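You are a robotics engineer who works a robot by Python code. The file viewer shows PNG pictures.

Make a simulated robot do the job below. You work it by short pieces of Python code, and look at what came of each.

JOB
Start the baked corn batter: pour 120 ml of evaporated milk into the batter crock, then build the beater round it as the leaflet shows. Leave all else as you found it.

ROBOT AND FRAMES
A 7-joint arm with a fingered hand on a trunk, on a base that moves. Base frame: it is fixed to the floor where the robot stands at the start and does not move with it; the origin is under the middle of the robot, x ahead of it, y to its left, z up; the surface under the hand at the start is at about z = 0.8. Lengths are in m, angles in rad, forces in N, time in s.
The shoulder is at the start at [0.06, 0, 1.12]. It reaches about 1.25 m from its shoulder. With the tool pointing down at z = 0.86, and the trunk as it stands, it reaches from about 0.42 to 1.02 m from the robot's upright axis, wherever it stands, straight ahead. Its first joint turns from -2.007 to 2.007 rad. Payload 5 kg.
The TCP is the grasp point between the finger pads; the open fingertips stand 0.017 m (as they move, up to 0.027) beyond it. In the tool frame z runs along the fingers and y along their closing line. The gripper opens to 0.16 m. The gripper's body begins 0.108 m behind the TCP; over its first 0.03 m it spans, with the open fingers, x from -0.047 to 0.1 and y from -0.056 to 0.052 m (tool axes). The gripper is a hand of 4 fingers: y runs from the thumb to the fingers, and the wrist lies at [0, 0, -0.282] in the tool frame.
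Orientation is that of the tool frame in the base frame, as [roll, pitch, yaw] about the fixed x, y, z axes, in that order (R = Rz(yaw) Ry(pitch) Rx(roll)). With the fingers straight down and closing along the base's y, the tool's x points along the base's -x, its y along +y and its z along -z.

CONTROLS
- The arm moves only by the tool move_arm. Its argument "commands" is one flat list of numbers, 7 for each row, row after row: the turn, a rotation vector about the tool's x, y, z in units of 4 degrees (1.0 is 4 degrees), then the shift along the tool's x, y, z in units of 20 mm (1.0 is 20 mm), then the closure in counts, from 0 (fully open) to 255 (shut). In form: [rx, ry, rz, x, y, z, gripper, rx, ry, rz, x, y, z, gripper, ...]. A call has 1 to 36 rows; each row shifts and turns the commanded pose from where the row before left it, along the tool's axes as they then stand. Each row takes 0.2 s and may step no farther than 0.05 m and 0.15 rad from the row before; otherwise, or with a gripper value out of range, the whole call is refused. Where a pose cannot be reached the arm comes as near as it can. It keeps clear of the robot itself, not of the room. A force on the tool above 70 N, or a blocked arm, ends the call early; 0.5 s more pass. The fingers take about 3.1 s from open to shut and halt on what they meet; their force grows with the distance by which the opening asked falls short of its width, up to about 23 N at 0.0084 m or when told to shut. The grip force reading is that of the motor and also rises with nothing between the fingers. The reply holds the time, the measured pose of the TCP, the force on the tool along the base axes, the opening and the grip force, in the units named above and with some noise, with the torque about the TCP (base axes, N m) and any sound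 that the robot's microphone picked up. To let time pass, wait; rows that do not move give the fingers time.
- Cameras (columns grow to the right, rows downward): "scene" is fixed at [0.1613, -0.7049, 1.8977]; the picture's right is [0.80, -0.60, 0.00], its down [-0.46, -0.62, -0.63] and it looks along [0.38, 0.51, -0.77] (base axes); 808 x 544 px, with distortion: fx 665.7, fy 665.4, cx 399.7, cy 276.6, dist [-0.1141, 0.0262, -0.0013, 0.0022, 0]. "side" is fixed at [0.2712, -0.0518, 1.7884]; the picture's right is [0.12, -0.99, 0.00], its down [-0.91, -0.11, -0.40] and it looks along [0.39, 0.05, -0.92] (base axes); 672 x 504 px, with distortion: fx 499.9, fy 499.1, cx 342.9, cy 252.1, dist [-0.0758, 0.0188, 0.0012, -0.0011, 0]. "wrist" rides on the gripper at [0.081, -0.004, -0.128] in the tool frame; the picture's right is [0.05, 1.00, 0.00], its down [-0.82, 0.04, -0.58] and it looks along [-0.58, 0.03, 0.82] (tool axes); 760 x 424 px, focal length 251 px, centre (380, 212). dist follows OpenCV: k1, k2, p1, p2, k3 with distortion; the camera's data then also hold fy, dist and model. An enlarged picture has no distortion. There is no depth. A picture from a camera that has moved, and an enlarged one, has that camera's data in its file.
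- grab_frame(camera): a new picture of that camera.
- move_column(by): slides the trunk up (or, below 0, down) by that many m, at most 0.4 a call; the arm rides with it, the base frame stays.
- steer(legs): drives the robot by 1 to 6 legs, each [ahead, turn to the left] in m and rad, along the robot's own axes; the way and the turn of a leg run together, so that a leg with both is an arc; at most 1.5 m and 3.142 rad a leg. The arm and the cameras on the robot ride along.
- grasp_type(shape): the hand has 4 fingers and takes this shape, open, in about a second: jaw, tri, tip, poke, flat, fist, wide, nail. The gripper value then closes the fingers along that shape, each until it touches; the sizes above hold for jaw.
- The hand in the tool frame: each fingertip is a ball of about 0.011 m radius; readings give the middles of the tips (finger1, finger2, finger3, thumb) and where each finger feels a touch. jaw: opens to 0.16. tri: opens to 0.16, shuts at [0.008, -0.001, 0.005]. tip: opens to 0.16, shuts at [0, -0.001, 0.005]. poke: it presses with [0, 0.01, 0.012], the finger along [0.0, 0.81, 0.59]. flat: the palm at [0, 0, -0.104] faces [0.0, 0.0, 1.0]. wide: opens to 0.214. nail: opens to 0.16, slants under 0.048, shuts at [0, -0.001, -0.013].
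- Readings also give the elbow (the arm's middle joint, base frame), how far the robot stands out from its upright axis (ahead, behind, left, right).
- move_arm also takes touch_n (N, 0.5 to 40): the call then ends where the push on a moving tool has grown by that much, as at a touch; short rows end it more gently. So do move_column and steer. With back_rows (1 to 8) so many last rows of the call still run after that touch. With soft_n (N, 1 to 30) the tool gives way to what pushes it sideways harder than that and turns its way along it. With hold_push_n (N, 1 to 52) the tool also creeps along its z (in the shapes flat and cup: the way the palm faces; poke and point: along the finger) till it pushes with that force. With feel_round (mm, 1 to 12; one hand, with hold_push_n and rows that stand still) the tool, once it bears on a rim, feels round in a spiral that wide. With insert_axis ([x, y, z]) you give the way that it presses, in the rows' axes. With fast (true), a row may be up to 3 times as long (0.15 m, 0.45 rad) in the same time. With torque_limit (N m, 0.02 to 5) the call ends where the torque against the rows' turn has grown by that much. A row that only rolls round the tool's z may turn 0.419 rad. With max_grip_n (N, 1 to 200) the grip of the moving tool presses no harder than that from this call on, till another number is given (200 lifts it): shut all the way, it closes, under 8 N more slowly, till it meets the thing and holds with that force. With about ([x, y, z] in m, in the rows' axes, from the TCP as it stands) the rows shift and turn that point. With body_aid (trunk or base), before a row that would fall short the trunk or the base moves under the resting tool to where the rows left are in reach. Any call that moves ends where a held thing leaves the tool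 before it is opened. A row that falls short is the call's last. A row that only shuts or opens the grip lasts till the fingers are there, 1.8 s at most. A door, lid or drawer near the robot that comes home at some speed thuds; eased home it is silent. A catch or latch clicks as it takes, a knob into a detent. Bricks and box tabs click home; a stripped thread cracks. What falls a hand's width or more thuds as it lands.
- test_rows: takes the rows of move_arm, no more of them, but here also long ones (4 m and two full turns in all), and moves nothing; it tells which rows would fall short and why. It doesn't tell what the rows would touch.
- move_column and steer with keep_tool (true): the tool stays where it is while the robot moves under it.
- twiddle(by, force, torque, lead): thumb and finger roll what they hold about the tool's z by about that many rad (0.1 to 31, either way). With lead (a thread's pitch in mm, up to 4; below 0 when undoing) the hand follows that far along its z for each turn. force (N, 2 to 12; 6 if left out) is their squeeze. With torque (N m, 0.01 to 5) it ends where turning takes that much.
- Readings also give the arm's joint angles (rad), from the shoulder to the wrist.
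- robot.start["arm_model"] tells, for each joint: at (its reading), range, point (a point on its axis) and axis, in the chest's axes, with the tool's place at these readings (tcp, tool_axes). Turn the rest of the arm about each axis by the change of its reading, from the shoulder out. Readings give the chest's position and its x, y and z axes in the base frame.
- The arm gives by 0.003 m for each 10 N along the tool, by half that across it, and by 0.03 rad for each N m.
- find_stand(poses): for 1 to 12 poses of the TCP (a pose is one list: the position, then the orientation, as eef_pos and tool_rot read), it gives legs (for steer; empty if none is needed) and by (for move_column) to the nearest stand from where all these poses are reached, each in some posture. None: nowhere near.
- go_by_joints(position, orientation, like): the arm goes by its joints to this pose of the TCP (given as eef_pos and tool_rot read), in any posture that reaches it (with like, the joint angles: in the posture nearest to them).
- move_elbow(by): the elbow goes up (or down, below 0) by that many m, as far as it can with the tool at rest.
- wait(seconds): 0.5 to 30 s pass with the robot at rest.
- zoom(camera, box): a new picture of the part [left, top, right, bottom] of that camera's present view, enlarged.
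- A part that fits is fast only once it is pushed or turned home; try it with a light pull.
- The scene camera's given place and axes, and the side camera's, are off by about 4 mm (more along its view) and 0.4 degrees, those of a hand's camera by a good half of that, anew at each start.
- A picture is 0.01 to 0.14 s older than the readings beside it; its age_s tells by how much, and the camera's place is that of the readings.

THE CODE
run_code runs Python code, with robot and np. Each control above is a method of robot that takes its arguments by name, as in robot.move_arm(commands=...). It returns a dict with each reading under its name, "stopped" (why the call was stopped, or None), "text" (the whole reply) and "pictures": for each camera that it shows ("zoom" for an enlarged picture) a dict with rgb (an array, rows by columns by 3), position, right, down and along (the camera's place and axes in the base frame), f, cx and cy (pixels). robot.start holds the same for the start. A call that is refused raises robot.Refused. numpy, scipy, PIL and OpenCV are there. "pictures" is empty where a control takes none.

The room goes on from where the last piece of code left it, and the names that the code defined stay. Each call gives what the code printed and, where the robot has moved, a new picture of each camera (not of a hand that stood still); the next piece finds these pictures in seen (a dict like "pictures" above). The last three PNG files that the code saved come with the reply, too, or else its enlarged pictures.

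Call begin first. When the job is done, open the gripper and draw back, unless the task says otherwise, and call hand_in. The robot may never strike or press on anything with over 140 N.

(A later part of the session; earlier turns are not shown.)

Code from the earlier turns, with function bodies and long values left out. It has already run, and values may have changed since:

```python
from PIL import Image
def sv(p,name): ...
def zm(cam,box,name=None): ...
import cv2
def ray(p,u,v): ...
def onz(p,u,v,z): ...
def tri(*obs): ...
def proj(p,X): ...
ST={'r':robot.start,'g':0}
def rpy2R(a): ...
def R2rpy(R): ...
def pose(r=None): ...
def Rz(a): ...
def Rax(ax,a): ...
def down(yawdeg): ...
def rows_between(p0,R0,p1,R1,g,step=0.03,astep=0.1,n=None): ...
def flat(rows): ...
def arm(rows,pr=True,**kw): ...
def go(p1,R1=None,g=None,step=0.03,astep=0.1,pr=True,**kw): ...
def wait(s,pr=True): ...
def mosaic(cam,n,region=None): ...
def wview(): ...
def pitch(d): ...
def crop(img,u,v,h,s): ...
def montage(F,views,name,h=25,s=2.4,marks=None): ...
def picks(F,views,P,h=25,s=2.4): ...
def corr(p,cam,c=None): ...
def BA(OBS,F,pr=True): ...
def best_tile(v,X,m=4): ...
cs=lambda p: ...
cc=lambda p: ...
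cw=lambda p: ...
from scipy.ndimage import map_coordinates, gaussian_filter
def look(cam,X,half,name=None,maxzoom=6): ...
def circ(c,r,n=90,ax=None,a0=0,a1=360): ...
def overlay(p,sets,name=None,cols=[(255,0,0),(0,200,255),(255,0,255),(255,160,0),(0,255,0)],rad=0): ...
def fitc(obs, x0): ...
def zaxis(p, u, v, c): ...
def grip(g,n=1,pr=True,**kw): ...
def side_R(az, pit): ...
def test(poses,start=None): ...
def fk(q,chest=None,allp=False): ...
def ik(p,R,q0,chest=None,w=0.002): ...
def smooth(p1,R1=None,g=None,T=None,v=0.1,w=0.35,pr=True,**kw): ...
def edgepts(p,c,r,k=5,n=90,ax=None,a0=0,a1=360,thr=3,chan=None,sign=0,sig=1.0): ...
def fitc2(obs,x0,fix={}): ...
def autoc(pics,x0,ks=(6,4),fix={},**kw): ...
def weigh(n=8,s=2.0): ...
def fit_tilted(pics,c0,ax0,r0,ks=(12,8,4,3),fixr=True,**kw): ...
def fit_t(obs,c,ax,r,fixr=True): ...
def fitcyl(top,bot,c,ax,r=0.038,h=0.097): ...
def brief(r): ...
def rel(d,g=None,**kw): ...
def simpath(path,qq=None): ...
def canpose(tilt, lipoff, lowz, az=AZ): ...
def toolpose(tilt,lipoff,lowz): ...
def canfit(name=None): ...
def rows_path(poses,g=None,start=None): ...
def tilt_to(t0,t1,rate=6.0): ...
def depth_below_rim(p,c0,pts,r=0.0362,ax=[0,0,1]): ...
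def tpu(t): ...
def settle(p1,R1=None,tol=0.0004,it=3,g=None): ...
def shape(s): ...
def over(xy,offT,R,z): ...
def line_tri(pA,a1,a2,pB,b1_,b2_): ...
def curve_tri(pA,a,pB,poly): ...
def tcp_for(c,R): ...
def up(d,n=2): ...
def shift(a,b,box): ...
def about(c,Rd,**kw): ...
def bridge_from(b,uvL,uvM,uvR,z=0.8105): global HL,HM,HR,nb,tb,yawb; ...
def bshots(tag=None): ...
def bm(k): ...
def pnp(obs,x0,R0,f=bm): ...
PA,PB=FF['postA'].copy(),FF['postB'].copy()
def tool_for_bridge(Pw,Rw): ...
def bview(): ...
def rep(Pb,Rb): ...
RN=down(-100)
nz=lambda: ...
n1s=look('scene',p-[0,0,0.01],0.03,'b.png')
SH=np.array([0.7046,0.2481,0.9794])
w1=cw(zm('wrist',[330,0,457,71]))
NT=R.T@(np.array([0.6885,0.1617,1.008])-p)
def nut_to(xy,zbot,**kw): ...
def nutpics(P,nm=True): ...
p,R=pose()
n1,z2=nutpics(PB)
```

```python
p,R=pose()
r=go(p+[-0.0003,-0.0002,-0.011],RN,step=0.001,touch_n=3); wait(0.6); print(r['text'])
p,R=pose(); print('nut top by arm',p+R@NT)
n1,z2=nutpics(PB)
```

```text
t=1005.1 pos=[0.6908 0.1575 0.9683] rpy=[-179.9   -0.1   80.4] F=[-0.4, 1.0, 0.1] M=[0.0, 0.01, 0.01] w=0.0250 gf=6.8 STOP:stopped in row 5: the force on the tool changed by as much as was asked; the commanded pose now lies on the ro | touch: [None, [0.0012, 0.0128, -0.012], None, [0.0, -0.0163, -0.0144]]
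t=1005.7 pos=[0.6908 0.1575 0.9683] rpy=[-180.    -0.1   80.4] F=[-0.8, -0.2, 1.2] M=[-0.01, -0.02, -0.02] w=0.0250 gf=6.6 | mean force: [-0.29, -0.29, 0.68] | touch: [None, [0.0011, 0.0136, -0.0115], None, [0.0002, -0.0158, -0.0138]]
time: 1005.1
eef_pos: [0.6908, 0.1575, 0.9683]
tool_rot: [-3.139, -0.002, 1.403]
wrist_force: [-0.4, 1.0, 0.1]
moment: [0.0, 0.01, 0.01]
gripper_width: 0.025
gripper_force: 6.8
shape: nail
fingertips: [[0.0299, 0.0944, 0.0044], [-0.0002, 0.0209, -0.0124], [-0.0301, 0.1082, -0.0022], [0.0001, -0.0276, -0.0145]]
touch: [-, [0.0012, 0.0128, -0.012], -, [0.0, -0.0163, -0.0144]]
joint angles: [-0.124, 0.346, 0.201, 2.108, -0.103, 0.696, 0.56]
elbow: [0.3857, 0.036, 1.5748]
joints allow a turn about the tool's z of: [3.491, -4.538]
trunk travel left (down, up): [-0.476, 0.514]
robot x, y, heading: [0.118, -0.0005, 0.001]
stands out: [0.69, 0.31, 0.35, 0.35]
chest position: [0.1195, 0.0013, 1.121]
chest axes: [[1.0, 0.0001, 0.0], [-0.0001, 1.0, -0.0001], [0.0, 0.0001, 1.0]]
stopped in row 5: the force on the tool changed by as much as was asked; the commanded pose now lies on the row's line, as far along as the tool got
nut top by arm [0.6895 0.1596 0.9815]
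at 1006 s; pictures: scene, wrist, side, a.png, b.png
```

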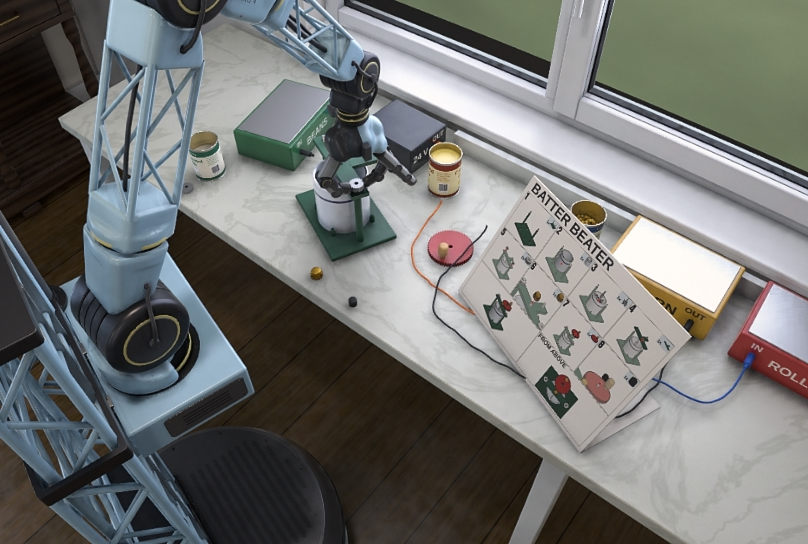

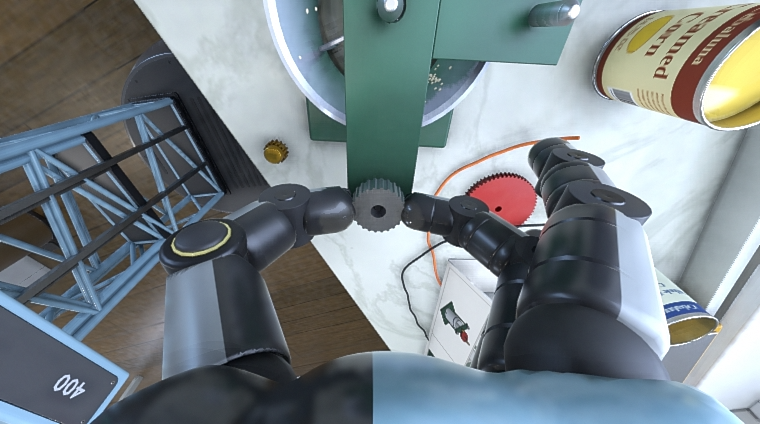

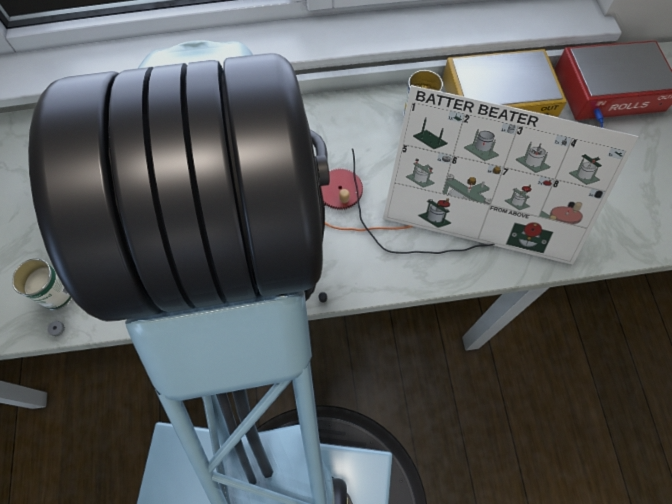

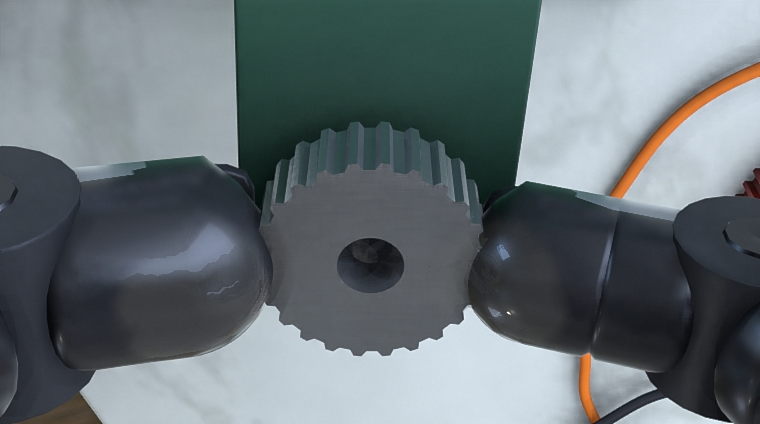

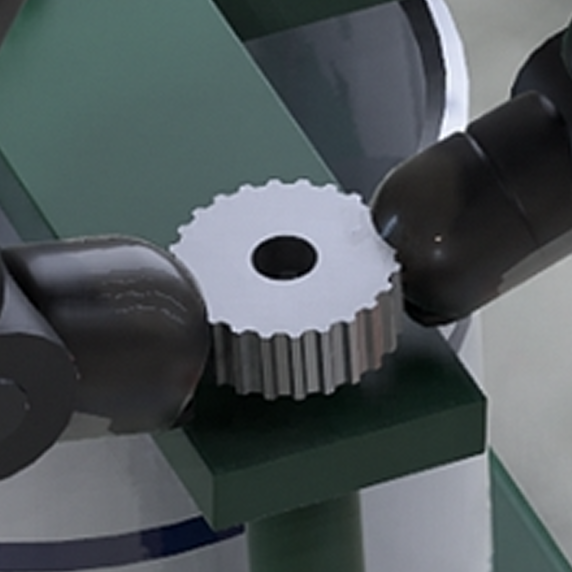

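```python
def tw(**kw):
    r=robot.twiddle(**kw); ST['r']=r; print(brief(r)); return r
def nuttop(z2,P,z0):
    # dark hole centre in the scene picture -> height on the stud's axis
    u,v=proj(z2,[P[0],P[1],z0])[0]; g=cv2.cvtColor(z2['rgb'],cv2.COLOR_RGB2GRAY).astype(float); 
    x0,y0=int(u-30),int(v-30); w=gaussian_filter(g,0.7)[y0:y0+60,x0:x0+60]
    from scipy.ndimage import label,center_of_mass
    m,n=label(w<(np.percentile(w,80)+w.min())/2); best=None
    for i in range(1,n+1):
        cy,cx=center_of_mass(m==i); a=(m==i).sum(); d=np.hypot(cx-30,cy-30)
        if 80<a<600 and (best is None or d<best[0]): best=(d,cx+x0,cy+y0,a)
    return (zaxis(z2,best[1],best[2],P),best[3]) if best else None
print(nuttop(z2,PB,0.983))
r=tw(by=6.28,force=6,torque=0.15,lead=1.25); print(r['text'])
n1,z2=nutpics(PB); print(nuttop(z2,PB,0.982))
```

```text
((np.float64(0.9831), 0.0), np.int64(340))
t=1027.7 pos=[0.6875 0.1577 0.9683] rpy=[179.9  -0.1 -99.9] F=[-0.3, -0.2, -0.6] M=[0.0, 0.01, 0.02] w=0.0339 gf=0.1 | mean force: [-0.09, -0.09, 0.05] | fingers rolled: 6.283 | strokes: 3
time: 1027.7
eef_pos: [0.6875, 0.1577, 0.9683]
tool_rot: [3.14, -0.002, -1.744]
wrist_force: [-0.3, -0.2, -0.6]
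mean force: [-0.09, -0.09, 0.05]
moment: [0.0, 0.01, 0.02]
gripper_width: 0.0339
gripper_force: 0.1
shape: nail
fingertips: [[0.0307, 0.124, -0.0152], [-0.0001, 0.0275, -0.0111], [-0.0298, 0.1239, -0.0149], [0.0003, -0.0298, -0.0147]]
joint angles: [-1.134, 0.557, -1.031, 2.112, 0.654, 0.838, 3.018]
elbow: [0.3292, 0.2383, 1.5352]
trunk travel left (down, up): [-0.476, 0.514]
robot x, y, heading: [0.118, -0.0005, 0.001]
stands out: [0.664, 0.31, 0.35, 0.35]
chest position: [0.1195, 0.0014, 1.121]
chest axes: [[1.0, 0.0001, -0.0001], [-0.0001, 1.0, -0.0002], [0.0001, 0.0002, 1.0]]
fingers rolled: 6.283
strokes: 3
((np.float64(0.982), 0.0001), np.int64(316))
at 1028 s; pictures: scene, wrist, side, a.png, b.png
```

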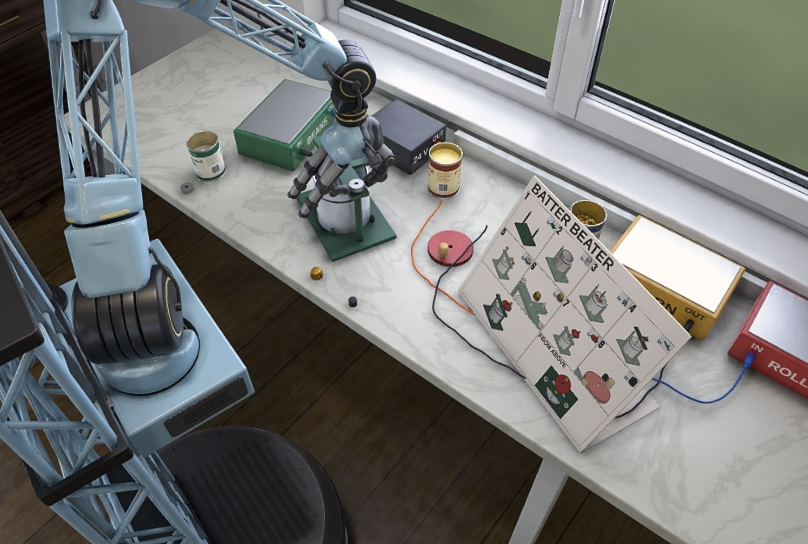

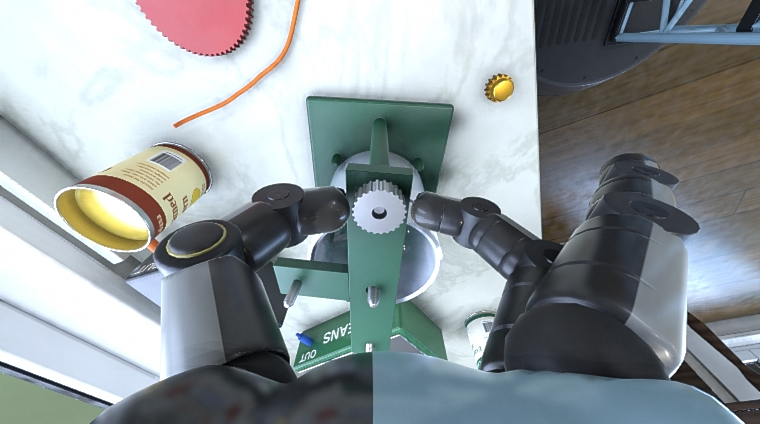

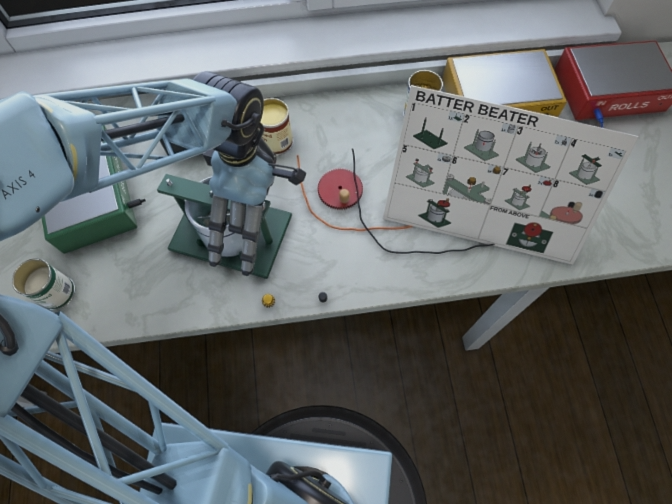

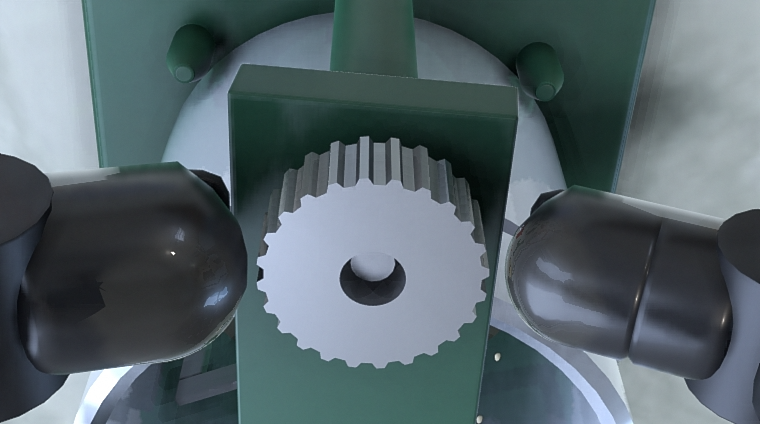

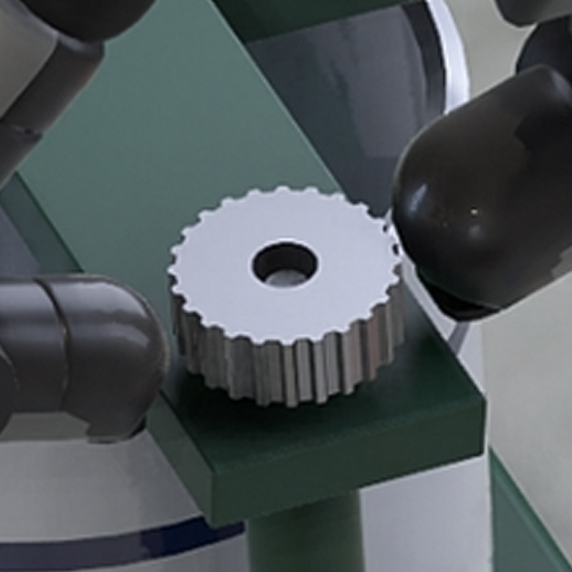

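```python
AXT=np.array([0.0005,-0.002,0.0])
def cur_yaw():
    R=pose()[1]; return np.degrees(np.arctan2(-R[0,1],R[1,1]))
def orbit(P,y0,y1,z0,z1,g,da=8.0,pr=False,**kw):
    n=int(np.ceil(abs(y1-y0)/da)); poses=[]
    for i in range(1,n+1):
        R=down(y0+(y1-y0)*i/n); poses.append((np.array([P[0],P[1],z0+(z1-z0)*i/n])-R@AXT,R))
    p,R=pose(); rows=[]
    for p1,R1 in poses: rows+=rows_between(p,R,p1,R1,g,0.045,0.149); p,R=p1,R1
    return arm(rows,pr=pr,**kw)
def near(a,ref): return ref+((a-ref+180)%360-180)
def stroke(P,ya,yb,ztcp,gf=8,tl=0.15,pitch=0.00125,gopen=192,gcl=222):
    y=near(cur_yaw(),yb); p,R=pose()
    if ST['g']!=gopen: grip(gopen,2,False)
    orbit(P,y,ya,p[2],ztcp,gopen); wait(0.5,False)
    tgt=np.array([P[0],P[1],ztcp])-down(ya)@AXT
    if np.linalg.norm(pose()[0]-tgt)>0.0009: go(tgt,down(ya),pr=False); wait(0.5,False)
    r=arm([[0,0,0,0,0,0,gcl]]*3,pr=False,max_grip_n=gf); p,R=pose(); w=r['gripper_width']; F0=r.get('mean force')
    # turn from where the hand stands, about the stud
    n=int(np.ceil(abs(yb-ya)/8.0)); a=np.radians(abs(yb-ya))/n
    r=arm([[0,0,a/np.radians(4),0,0,pitch*a/2/np.pi/0.02,gcl]]*n+[[0,0,0,0,0,0,gcl]],pr=False,about=list(AXT),torque_limit=tl)
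    print('z %.4f->%.4f yaw %.0f w %.4f F0 %s F %s M %s %s'%(p[2],r['eef_pos'][2],near(cur_yaw(),yb),w,F0,r['wrist_force'],r['moment'],(r['stopped'] or '')[:70]),[r[k] for k in r if 'sound' in k or 'heard' in k])
    return r
ST['g']=200
grip(192,2)
for z in (0.9683,0.9678):
    r=stroke(PB,-95,-230,z)
grip(192,2,False)
n1,z2=nutpics(PB); print(nuttop(z2,PB,0.981),ST['r']['joint angles'])
```

```text
t=1028.5 pos=[0.6875 0.1576 0.9683] rpy=[179.9  -0.1 -99.9] F=[-0.7, 1.8, -0.5] M=[0.0, 0.01, 0.03] w=0.0389 gf=0.1 | mean force: [0.09, 0.1, 0.17]
z 0.9662->0.9676 yaw -230 w 0.0254 F0 [-0.85, 0.09, 0.01] F [1.9, -2.9, 0.7] M [0.04, 0.05, 0.01]  []
z 0.9658->0.9673 yaw -230 w 0.0258 F0 [-0.92, 0.06, 0.07] F [0.8, -0.4, 0.1] M [0.01, -0.01, 0.01]  []
((np.float64(0.9852), 0.0092), np.int64(398)) [-0.997, 0.468, -0.84, 2.112, 0.504, 0.771, 2.276]
at 1056 s; pictures: scene, wrist, side, a.png, b.png
```

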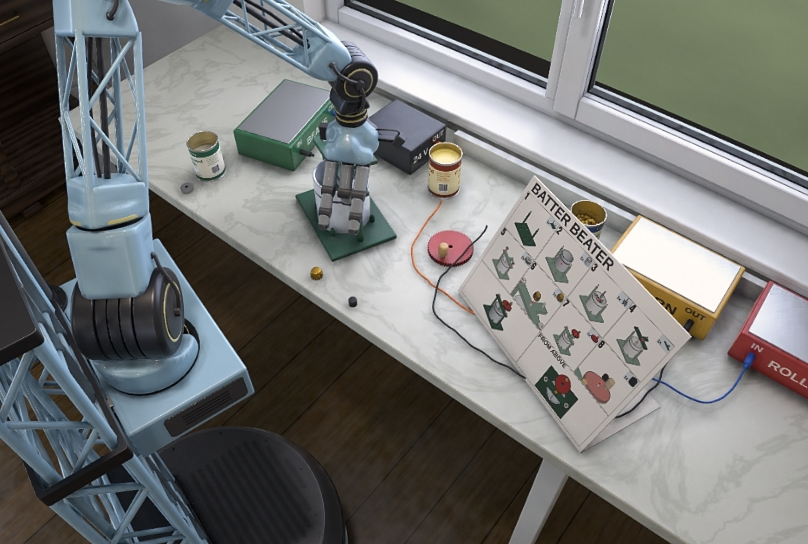

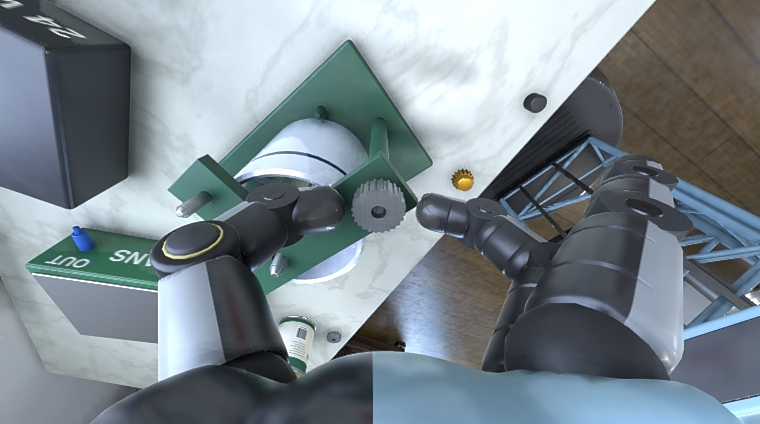

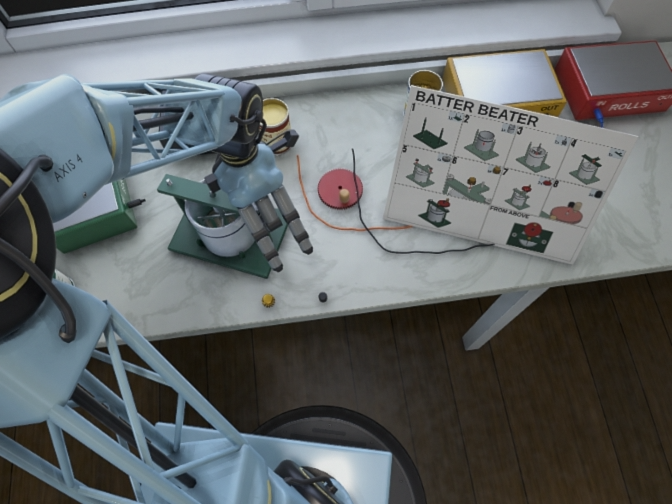

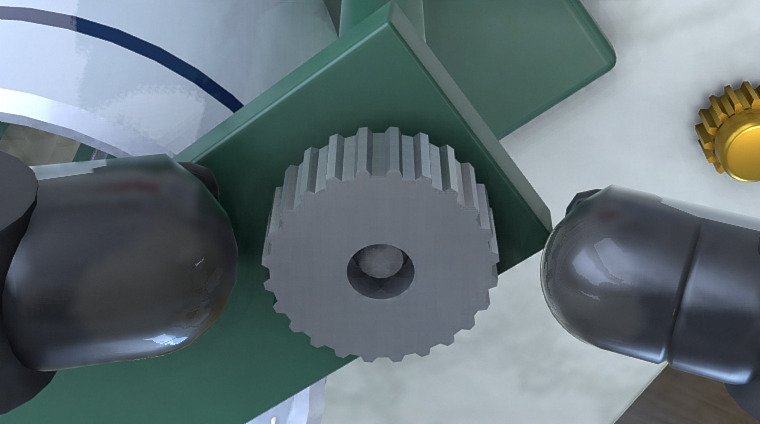

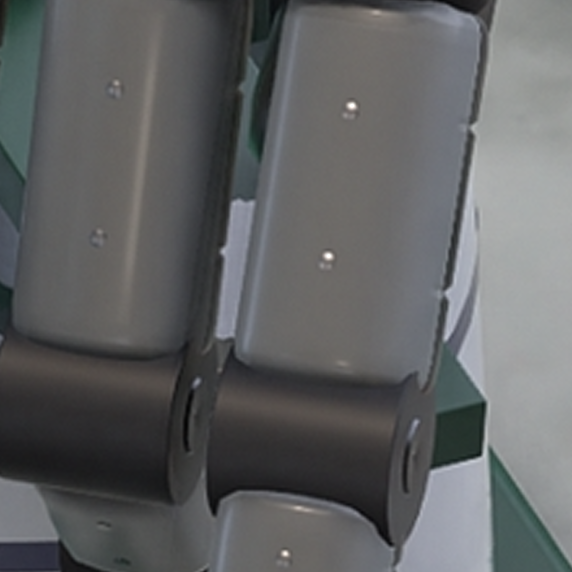

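```python
print(pose())
```

```text
(array([0.6884, 0.1581, 0.9673]), array([[ 0.6464, -0.763 , -0.0005],
       [-0.763 , -0.6464, -0.0004],
       [ 0.    ,  0.0006, -1.    ]]))
at 1056 s; pictures: none, as the robot has not moved
```

```python
for i in range(4):
    r=stroke(PB,-95,-230,0.9674-0.00047*i)
    if r['stopped']: break
grip(192,2,False)
p,R=pose(); orbit(PB,near(cur_yaw(),-200),-100,p[2],p[2],192)
nutpics(PB)
```

```text
z 0.9680->0.9682 yaw -230 w 0.0242 F0 [-0.4, -0.09, 0.02] F [-0.8, -3.0, 1.3] M [0.07, -0.02, 0.0]  []
z 0.9660->0.9660 yaw -230 w 0.0247 F0 [0.74, -0.05, 0.06] F [3.9, 0.4, 0.8] M [0.02, 0.04, 0.04]  []
z 0.9666->0.9669 yaw -230 w 0.0252 F0 [-0.74, 0.14, 0.25] F [0.2, -1.0, 1.0] M [0.0, 0.0, 0.05]  []
z 0.9669->0.9668 yaw -230 w 0.0247 F0 [-0.47, 0.14, 0.19] F [2.8, -1.5, 0.0] M [0.02, 0.04, 0.01]  []
at 1112 s; pictures: scene, wrist, side, a.png, b.png
```

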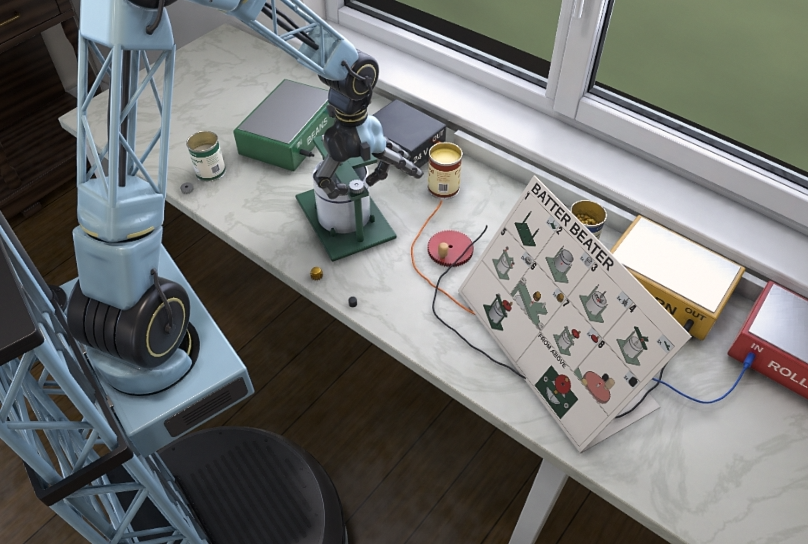

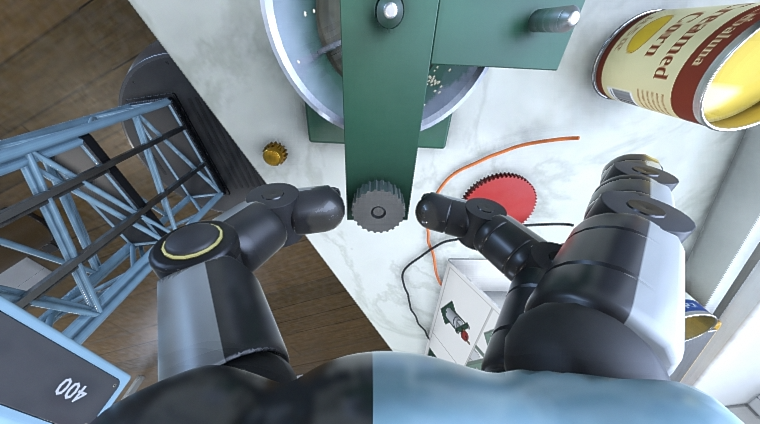

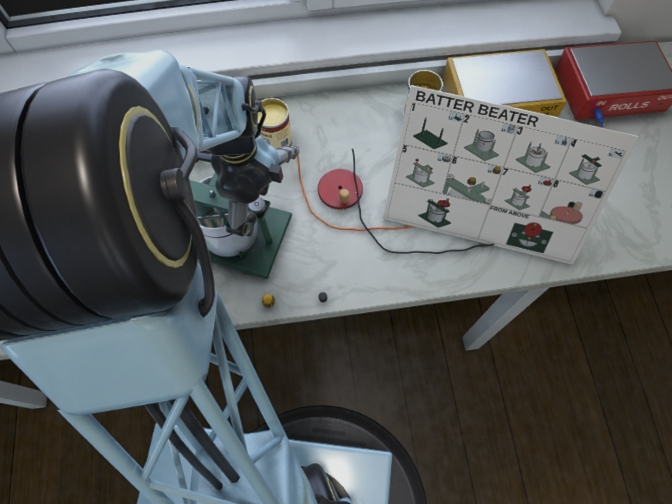

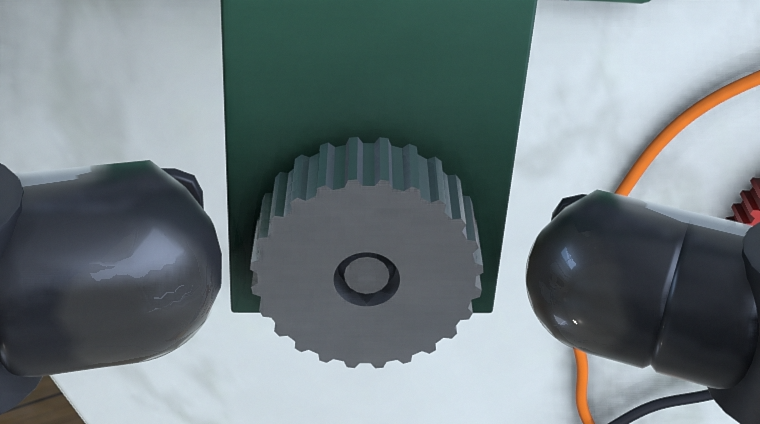

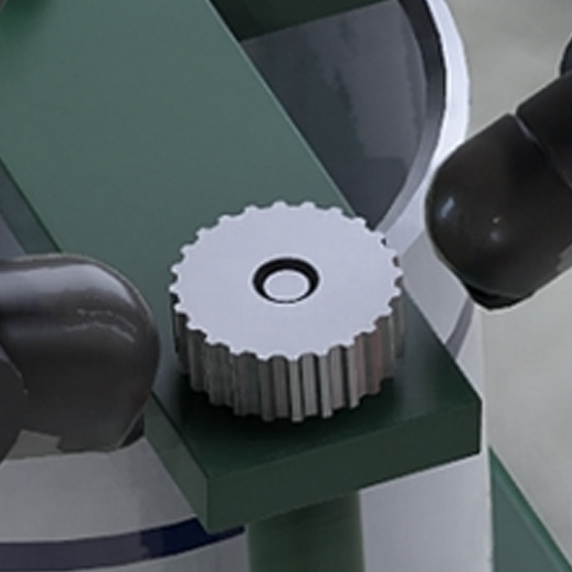

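```python
for i in range(5):
    r=stroke(PB,-95,-230,0.9663)
    if r['stopped']: break
grip(192,2,False)
p,R=pose(); orbit(PB,near(cur_yaw(),-200),-100,p[2],p[2],192)
nutpics(PB)
```

```text
z 0.9668->0.9658 yaw -230 w 0.0248 F0 [0.12, -0.16, 0.2] F [1.6, 3.9, -0.6] M [-0.06, 0.03, 0.05]  []
z 0.9673->0.9673 yaw -230 w 0.0243 F0 [-0.61, -0.11, 0.11] F [3.5, -3.2, -0.3] M [0.04, 0.01, 0.02]  []
z 0.9665->0.9671 yaw -230 w 0.0254 F0 [-0.81, 0.15, -0.03] F [-0.6, 0.0, 2.6] M [0.0, 0.0, 0.11]  []
z 0.9648->0.9663 yaw -184 w 0.0245 F0 [-0.24, 0.04, 0.31] F [-0.6, -1.9, 1.0] M [-0.01, 0.01, 0.09] stopped in row 12: the torque grew by the amount asked; the commanded  []
at 1165 s; pictures: scene, wrist, side, a.png, b.png
```

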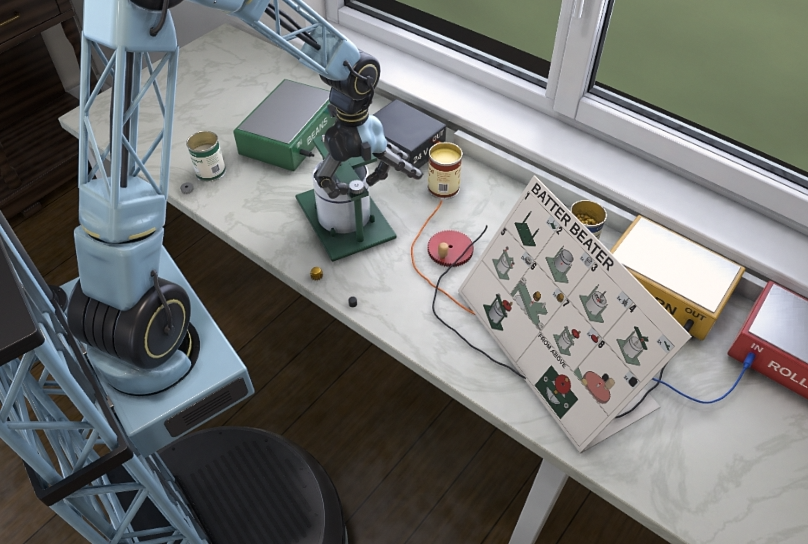

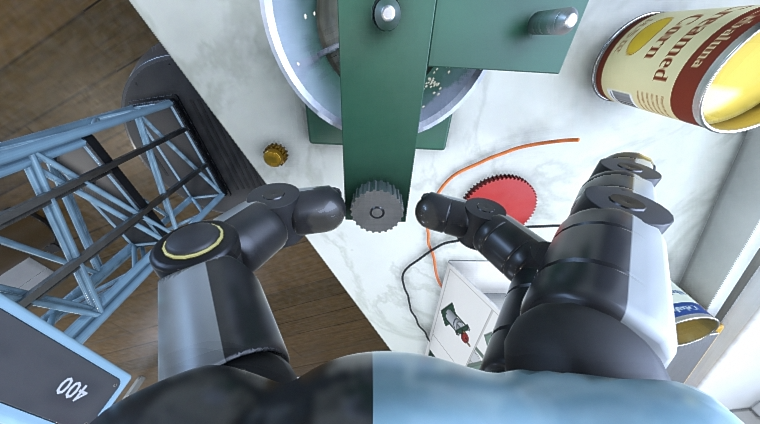

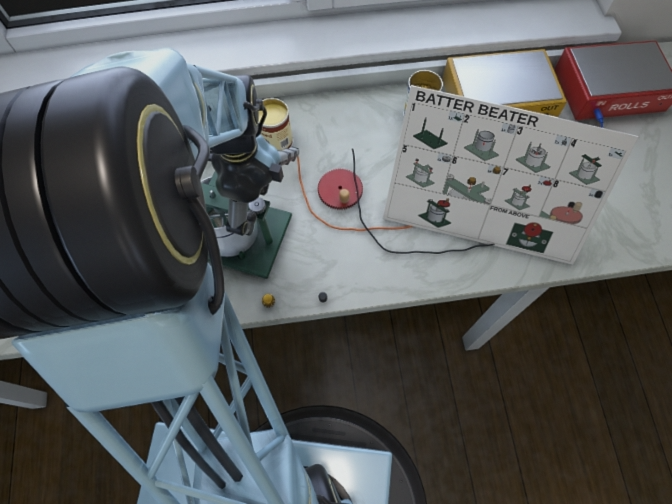

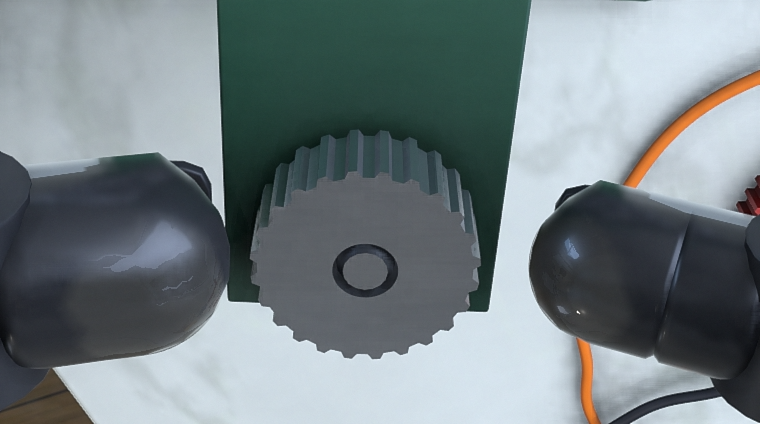

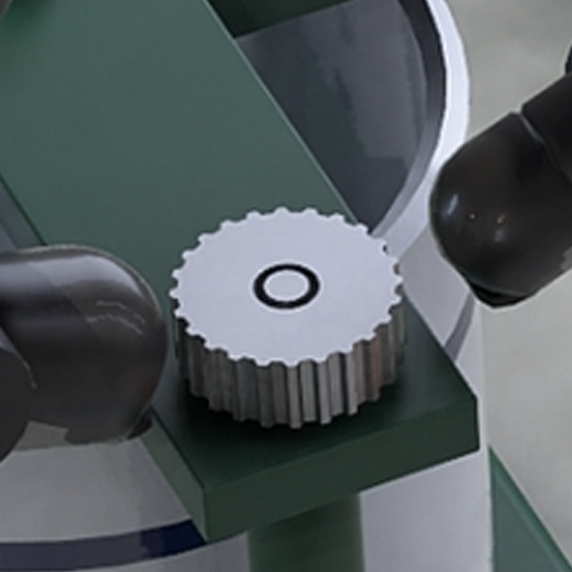

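```python
r=stroke(PB,-100,-200,0.9672,gf=12,tl=0.2)
print(r['text'])
```

```text
z 0.9663->0.9696 yaw -200 w 0.0239 F0 [1.02, -0.17, 0.17] F [-0.1, -2.6, 6.5] M [0.03, -0.06, 0.11]  []
time: 1172.7
eef_pos: [0.6858, 0.1586, 0.9696]
tool_rot: [-3.137, -0.001, -0.349]
wrist_force: [-0.1, -2.6, 6.5]
moment: [0.03, -0.06, 0.11]
gripper_width: 0.0239
gripper_force: 7.4
shape: nail
fingertips: [[0.0301, 0.0947, 0.0045], [0.0007, 0.0213, -0.0131], [-0.0301, 0.0934, 0.0038], [0.0003, -0.0252, -0.0149]]
touch: [-, [0.0007, 0.013, -0.008], -, [0.0002, -0.0161, -0.0091]]
joint angles: [-0.862, 0.401, -0.661, 2.119, 0.37, 0.73, 1.878]
elbow: [0.3472, 0.1542, 1.5671]
joints allow a turn about the tool's z of: [1.745, -6.283]
trunk travel left (down, up): [-0.475, 0.515]
robot x, y, heading: [0.118, -0.0005, 0.001]
stands out: [0.672, 0.31, 0.35, 0.35]
chest position: [0.1191, 0.0012, 1.1201]
chest axes: [[1.0, 0.0001, 0.0003], [-0.0001, 1.0, -0.0002], [-0.0003, 0.0002, 1.0]]
at 1173 s; pictures: scene, wrist, side
```

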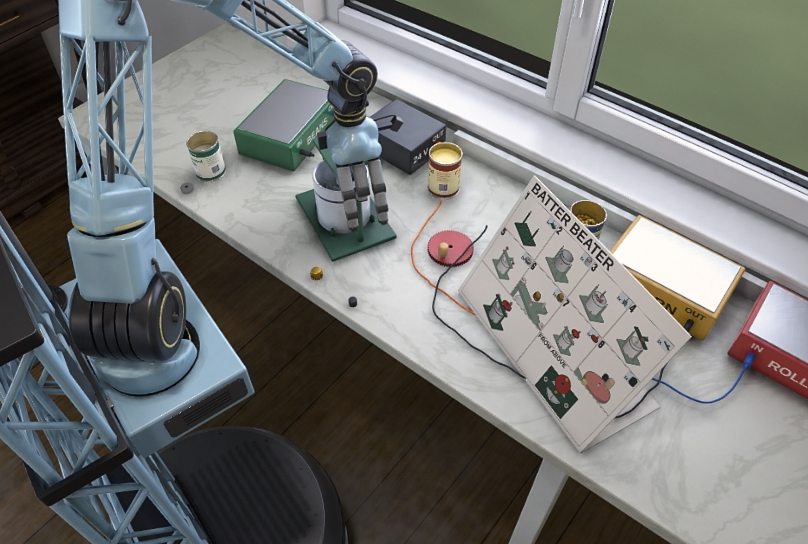

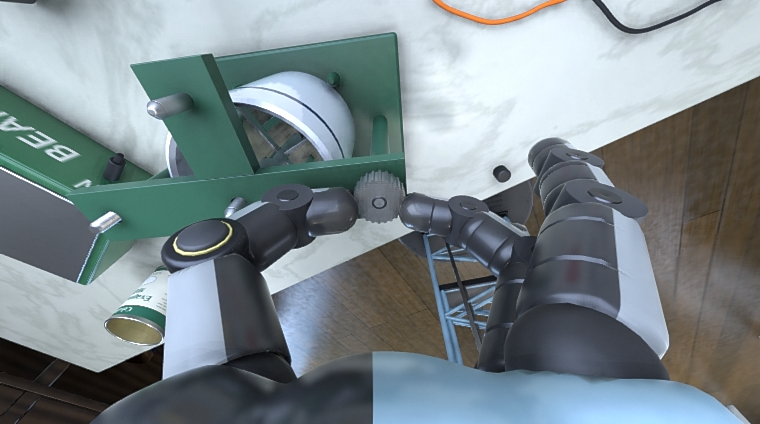

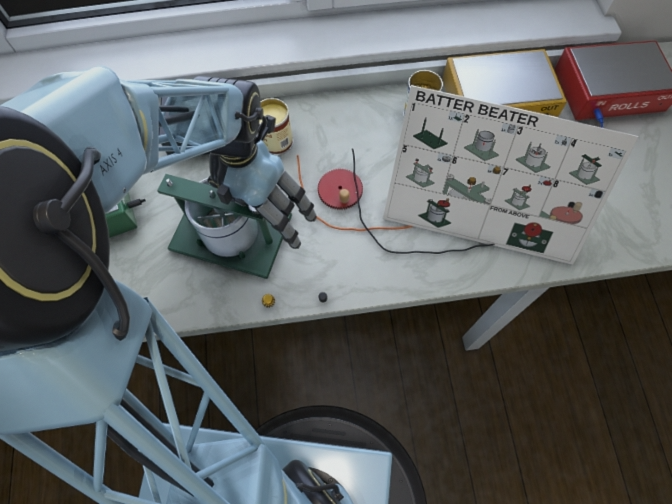

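```python
grip(192,2,False)
p,R=pose(); orbit(PB,near(cur_yaw(),-200),-100,p[2],0.9665,192); wait(0.5,False)
tgt=np.array([PB[0],PB[1],0.9665])-down(-100)@AXT
print(pose()[0]-tgt)
r=arm([[0,0,0,0,0,0,222]]*4,pr=True,max_grip_n=14)
ims=[]
def snap():
    z2=look('scene',[PB[0],PB[1],0.978],0.03); u,v=proj(z2,[PB[0],PB[1],0.978])[0]
    a=crop(z2['rgb'],u,v,70,2.5)
    return a
ims.append(snap())
for i in range(7):
    r=arm([[0,0,1,0,0,0,222]]+[[0,0,0,0,0,0,222]]*3,pr=False,about=list(AXT))
    r=wait(0.6,False)
    print(round(cur_yaw(),1),r['eef_pos'],r['wrist_force'],r['moment'],r['gripper_width'],r['gripper_force'])
    ims.append(snap())
Image.fromarray(np.vstack([np.hstack(ims[:4]),np.hstack(ims[4:])])).save('a.png')
```

```text
[ 0.0008  0.0002 -0.0028]
t=1184.9 pos=[0.69   0.1588 0.9625] rpy=[-179.6    0.2   80.2] F=[-2.7, 0.7, 0.7] M=[0.01, 0.15, -0.08] w=0.0263 gf=14.4 | mean force: [-2.71, 0.36, 1.13] | touch: [None, [-0.0007, 0.0131, -0.0126], None, [-0.0026, -0.0217, -0.0013]]
-103.6 [0.6895, 0.1585, 0.9625] [-1.2, -2.5, 0.4] [0.02, 0.15, 0.21] 0.0257 13.5
-107.0 [0.6904, 0.1582, 0.964] [-4.3, -2.0, 1.1] [0.01, 0.15, 0.29] 0.0256 14.3
-111.2 [0.6891, 0.157, 0.9636] [-3.9, -2.0, 0.0] [-0.02, 0.13, 0.38] 0.0259 14.4
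-114.9 [0.6891, 0.1574, 0.9637] [-5.7, -1.4, 0.7] [-0.04, 0.14, 0.41] 0.0263 13.7
-118.8 [0.6886, 0.1569, 0.9639] [-8.0, -1.7, 0.5] [0.01, 0.15, 0.5] 0.0263 14.0
-122.7 [0.6888, 0.1573, 0.9641] [-8.4, -3.6, 0.8] [0.0, 0.22, 0.63] 0.0265 14.1
-127.2 [0.6871, 0.1563, 0.9633] [-11.7, -6.2, 1.5] [0.07, 0.13, 0.46] 0.0269 13.9
at 1196 s; pictures: scene, wrist, side, a.png
```

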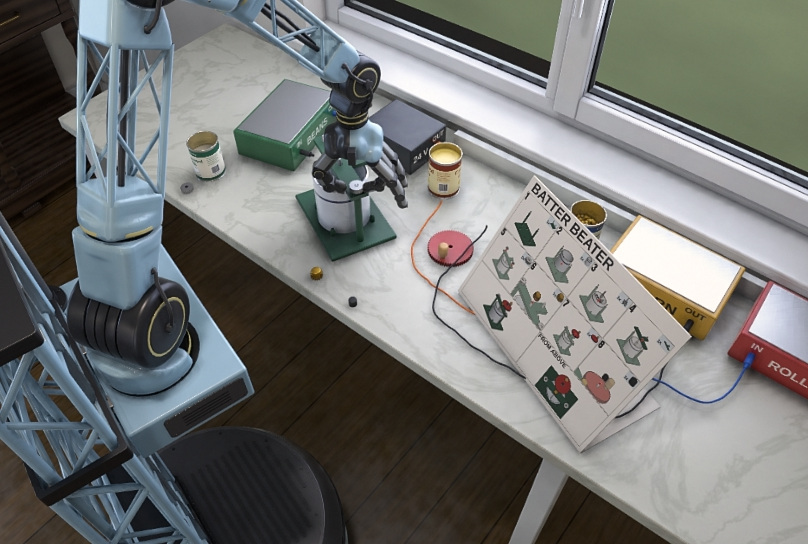

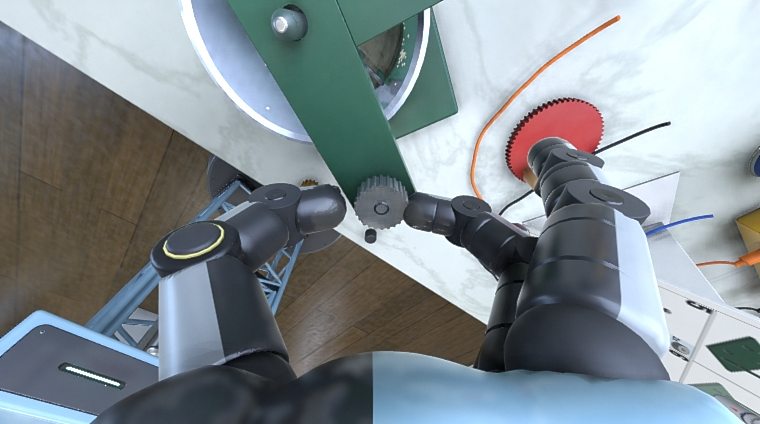

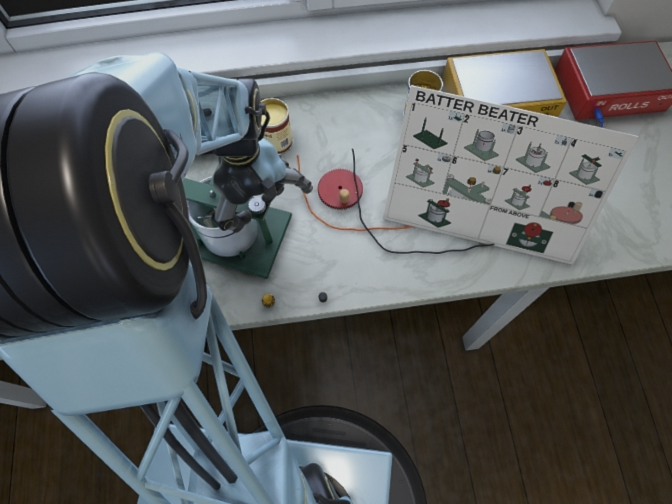

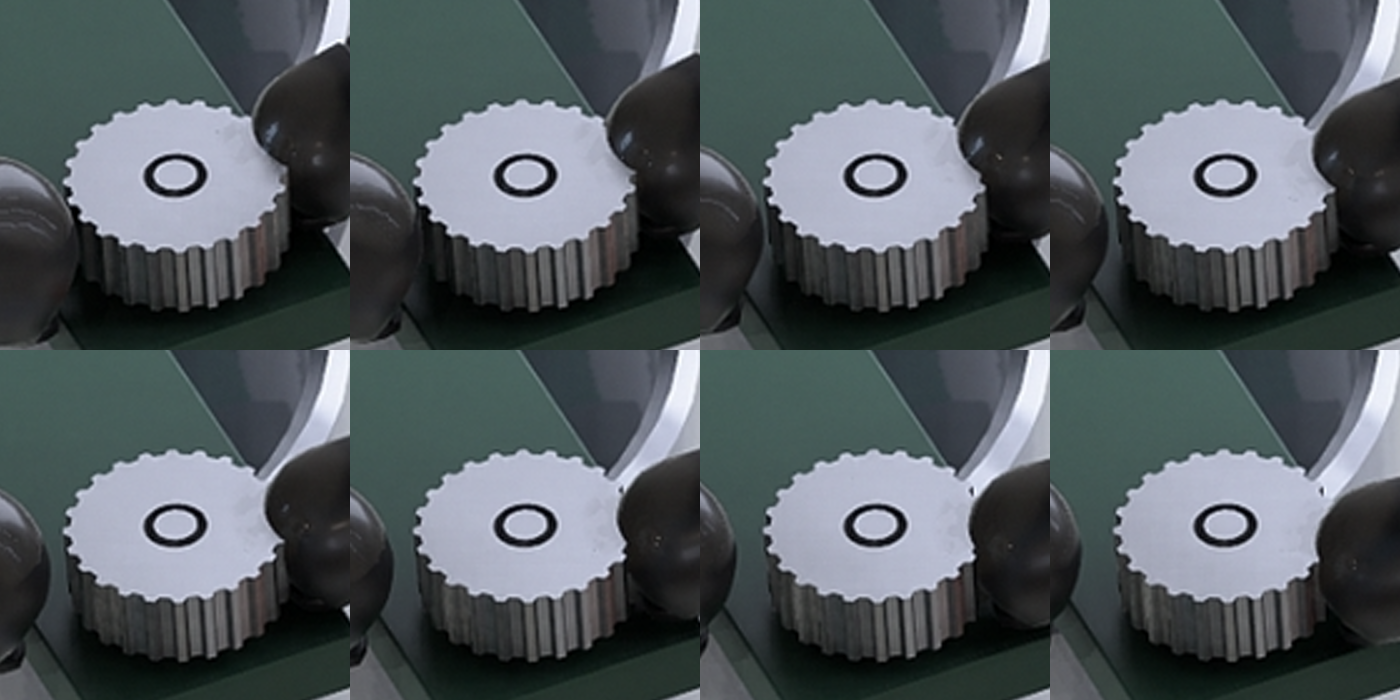

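```python
r=grip(192,3,True)
def settle(tgt,R,tol=0.0007,n=4,g=None):
    for i in range(n):
        if np.linalg.norm(pose()[0]-tgt)<tol: break
        go(tgt,R,g,pr=False); wait(0.6,False)
    return pose()[0]-tgt
p,R=pose(); orbit(PB,near(cur_yaw(),-120),-100,p[2],0.9675,192); wait(0.5,False)
tgt=np.array([PB[0],PB[1],0.9668])-down(-100)@AXT
print(settle(tgt,down(-100)))
r=arm([[0,0,0,0,0,0,222]]*4,pr=True,max_grip_n=14)
```

```text
t=1200.7 pos=[0.6868 0.1564 0.963 ] rpy=[-179.3    0.4   53.2] F=[0.3, -0.8, 1.1] M=[-0.03, 0.01, 0.0] w=0.0406 gf=0.0 | mean force: [0.16, -0.21, 0.53] | touch: [None, [-0.0033, 0.0261, -0.001], None, None]
[-0.0004  0.0003 -0.0009]
t=1209.3 pos=[0.6906 0.1583 0.966 ] rpy=[-180.     0.1   79.8] F=[-1.2, 0.6, -0.1] M=[-0.01, 0.0, -0.02] w=0.0234 gf=8.3 | mean force: [0.27, -0.16, 0.14] | touch: [None, [0.0007, 0.0136, -0.0123], None, [-0.0008, -0.0165, -0.012]]
at 1209 s; pictures: scene, wrist, side
```

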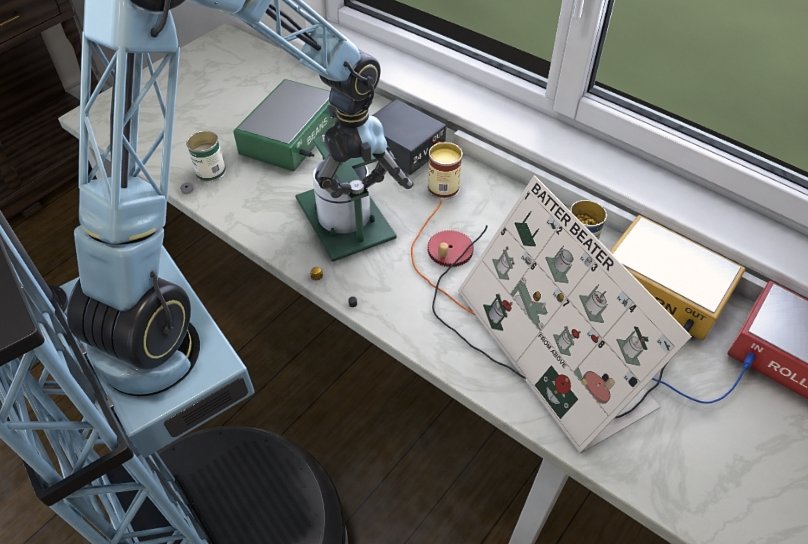

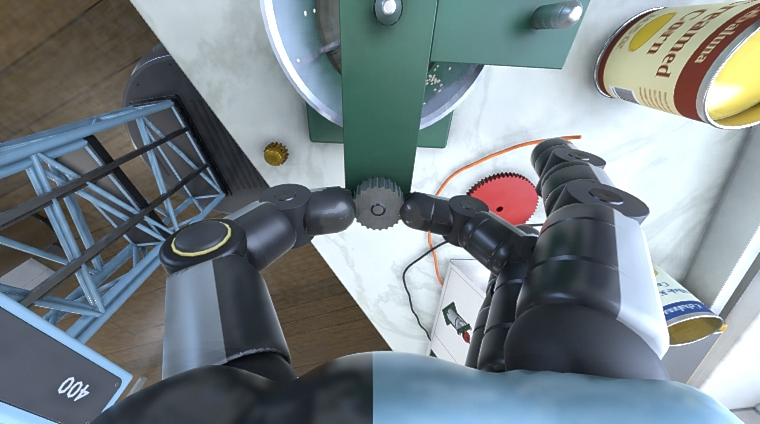

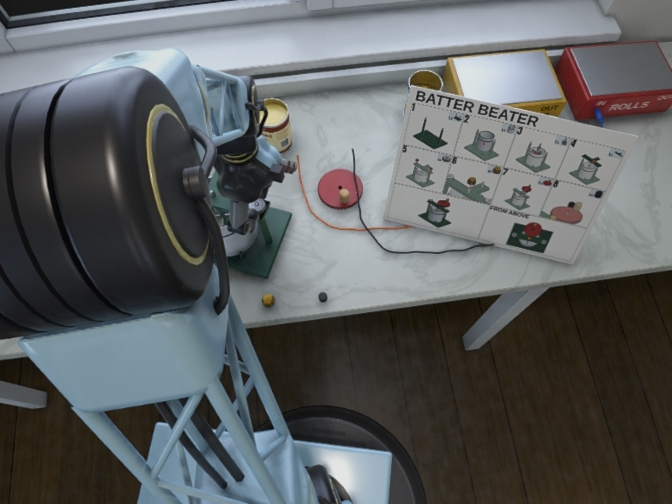

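```python
r=arm([[0,0,0,0,0,0,228]]*4,pr=True,max_grip_n=14)
ims=[snap()]
for i in range(7):
    r=arm([[0,0,1,0,0,0,228]]+[[0,0,0,0,0,0,228]]*3,pr=False,about=list(AXT))
    r=wait(0.6,False)
    print(round(cur_yaw(),1),r['eef_pos'],r['wrist_force'],r['moment'],r['gripper_width'],r['gripper_force'])
    ims.append(snap())
    if abs(r['moment'][2])>0.3: break
while len(ims)<8: ims.append(ims[-1]*0)
Image.fromarray(np.vstack([np.hstack(ims[:4]),np.hstack(ims[4:])])).save('a.png')
```

```text
t=1210.2 pos=[0.6905 0.1583 0.9661] rpy=[-180.     0.1   79.8] F=[-0.9, -0.3, 0.3] M=[-0.01, 0.04, 0.01] w=0.0230 gf=14.4 | mean force: [-0.21, -0.46, 0.19] | touch: [None, [0.0013, 0.0138, -0.012], None, [-0.0003, -0.016, -0.0127]]
-104.3 [0.6903, 0.1582, 0.9659] [-0.5, 0.2, 0.8] [0.0, 0.03, 0.03] 0.023 13.9
-107.8 [0.6903, 0.1586, 0.966] [-0.3, 0.7, 0.1] [-0.03, -0.01, 0.11] 0.0229 13.8
-112.1 [0.69, 0.1562, 0.9662] [-0.5, -0.2, 0.8] [0.04, 0.07, 0.13] 0.0227 13.9
-116.1 [0.6901, 0.1565, 0.9663] [0.5, 1.4, 0.9] [0.01, 0.07, 0.18] 0.0227 14.0
-120.0 [0.6897, 0.1559, 0.9663] [0.7, 0.7, 1.2] [0.0, 0.06, 0.2] 0.0228 13.5
-123.7 [0.6898, 0.1561, 0.9664] [-0.2, -0.9, 0.3] [0.08, -0.02, 0.22] 0.0228 13.8
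-127.8 [0.6898, 0.1562, 0.9664] [0.8, -0.1, 1.0] [0.02, 0.05, 0.24] 0.0227 14.3
at 1221 s; pictures: scene, wrist, side, a.png
```

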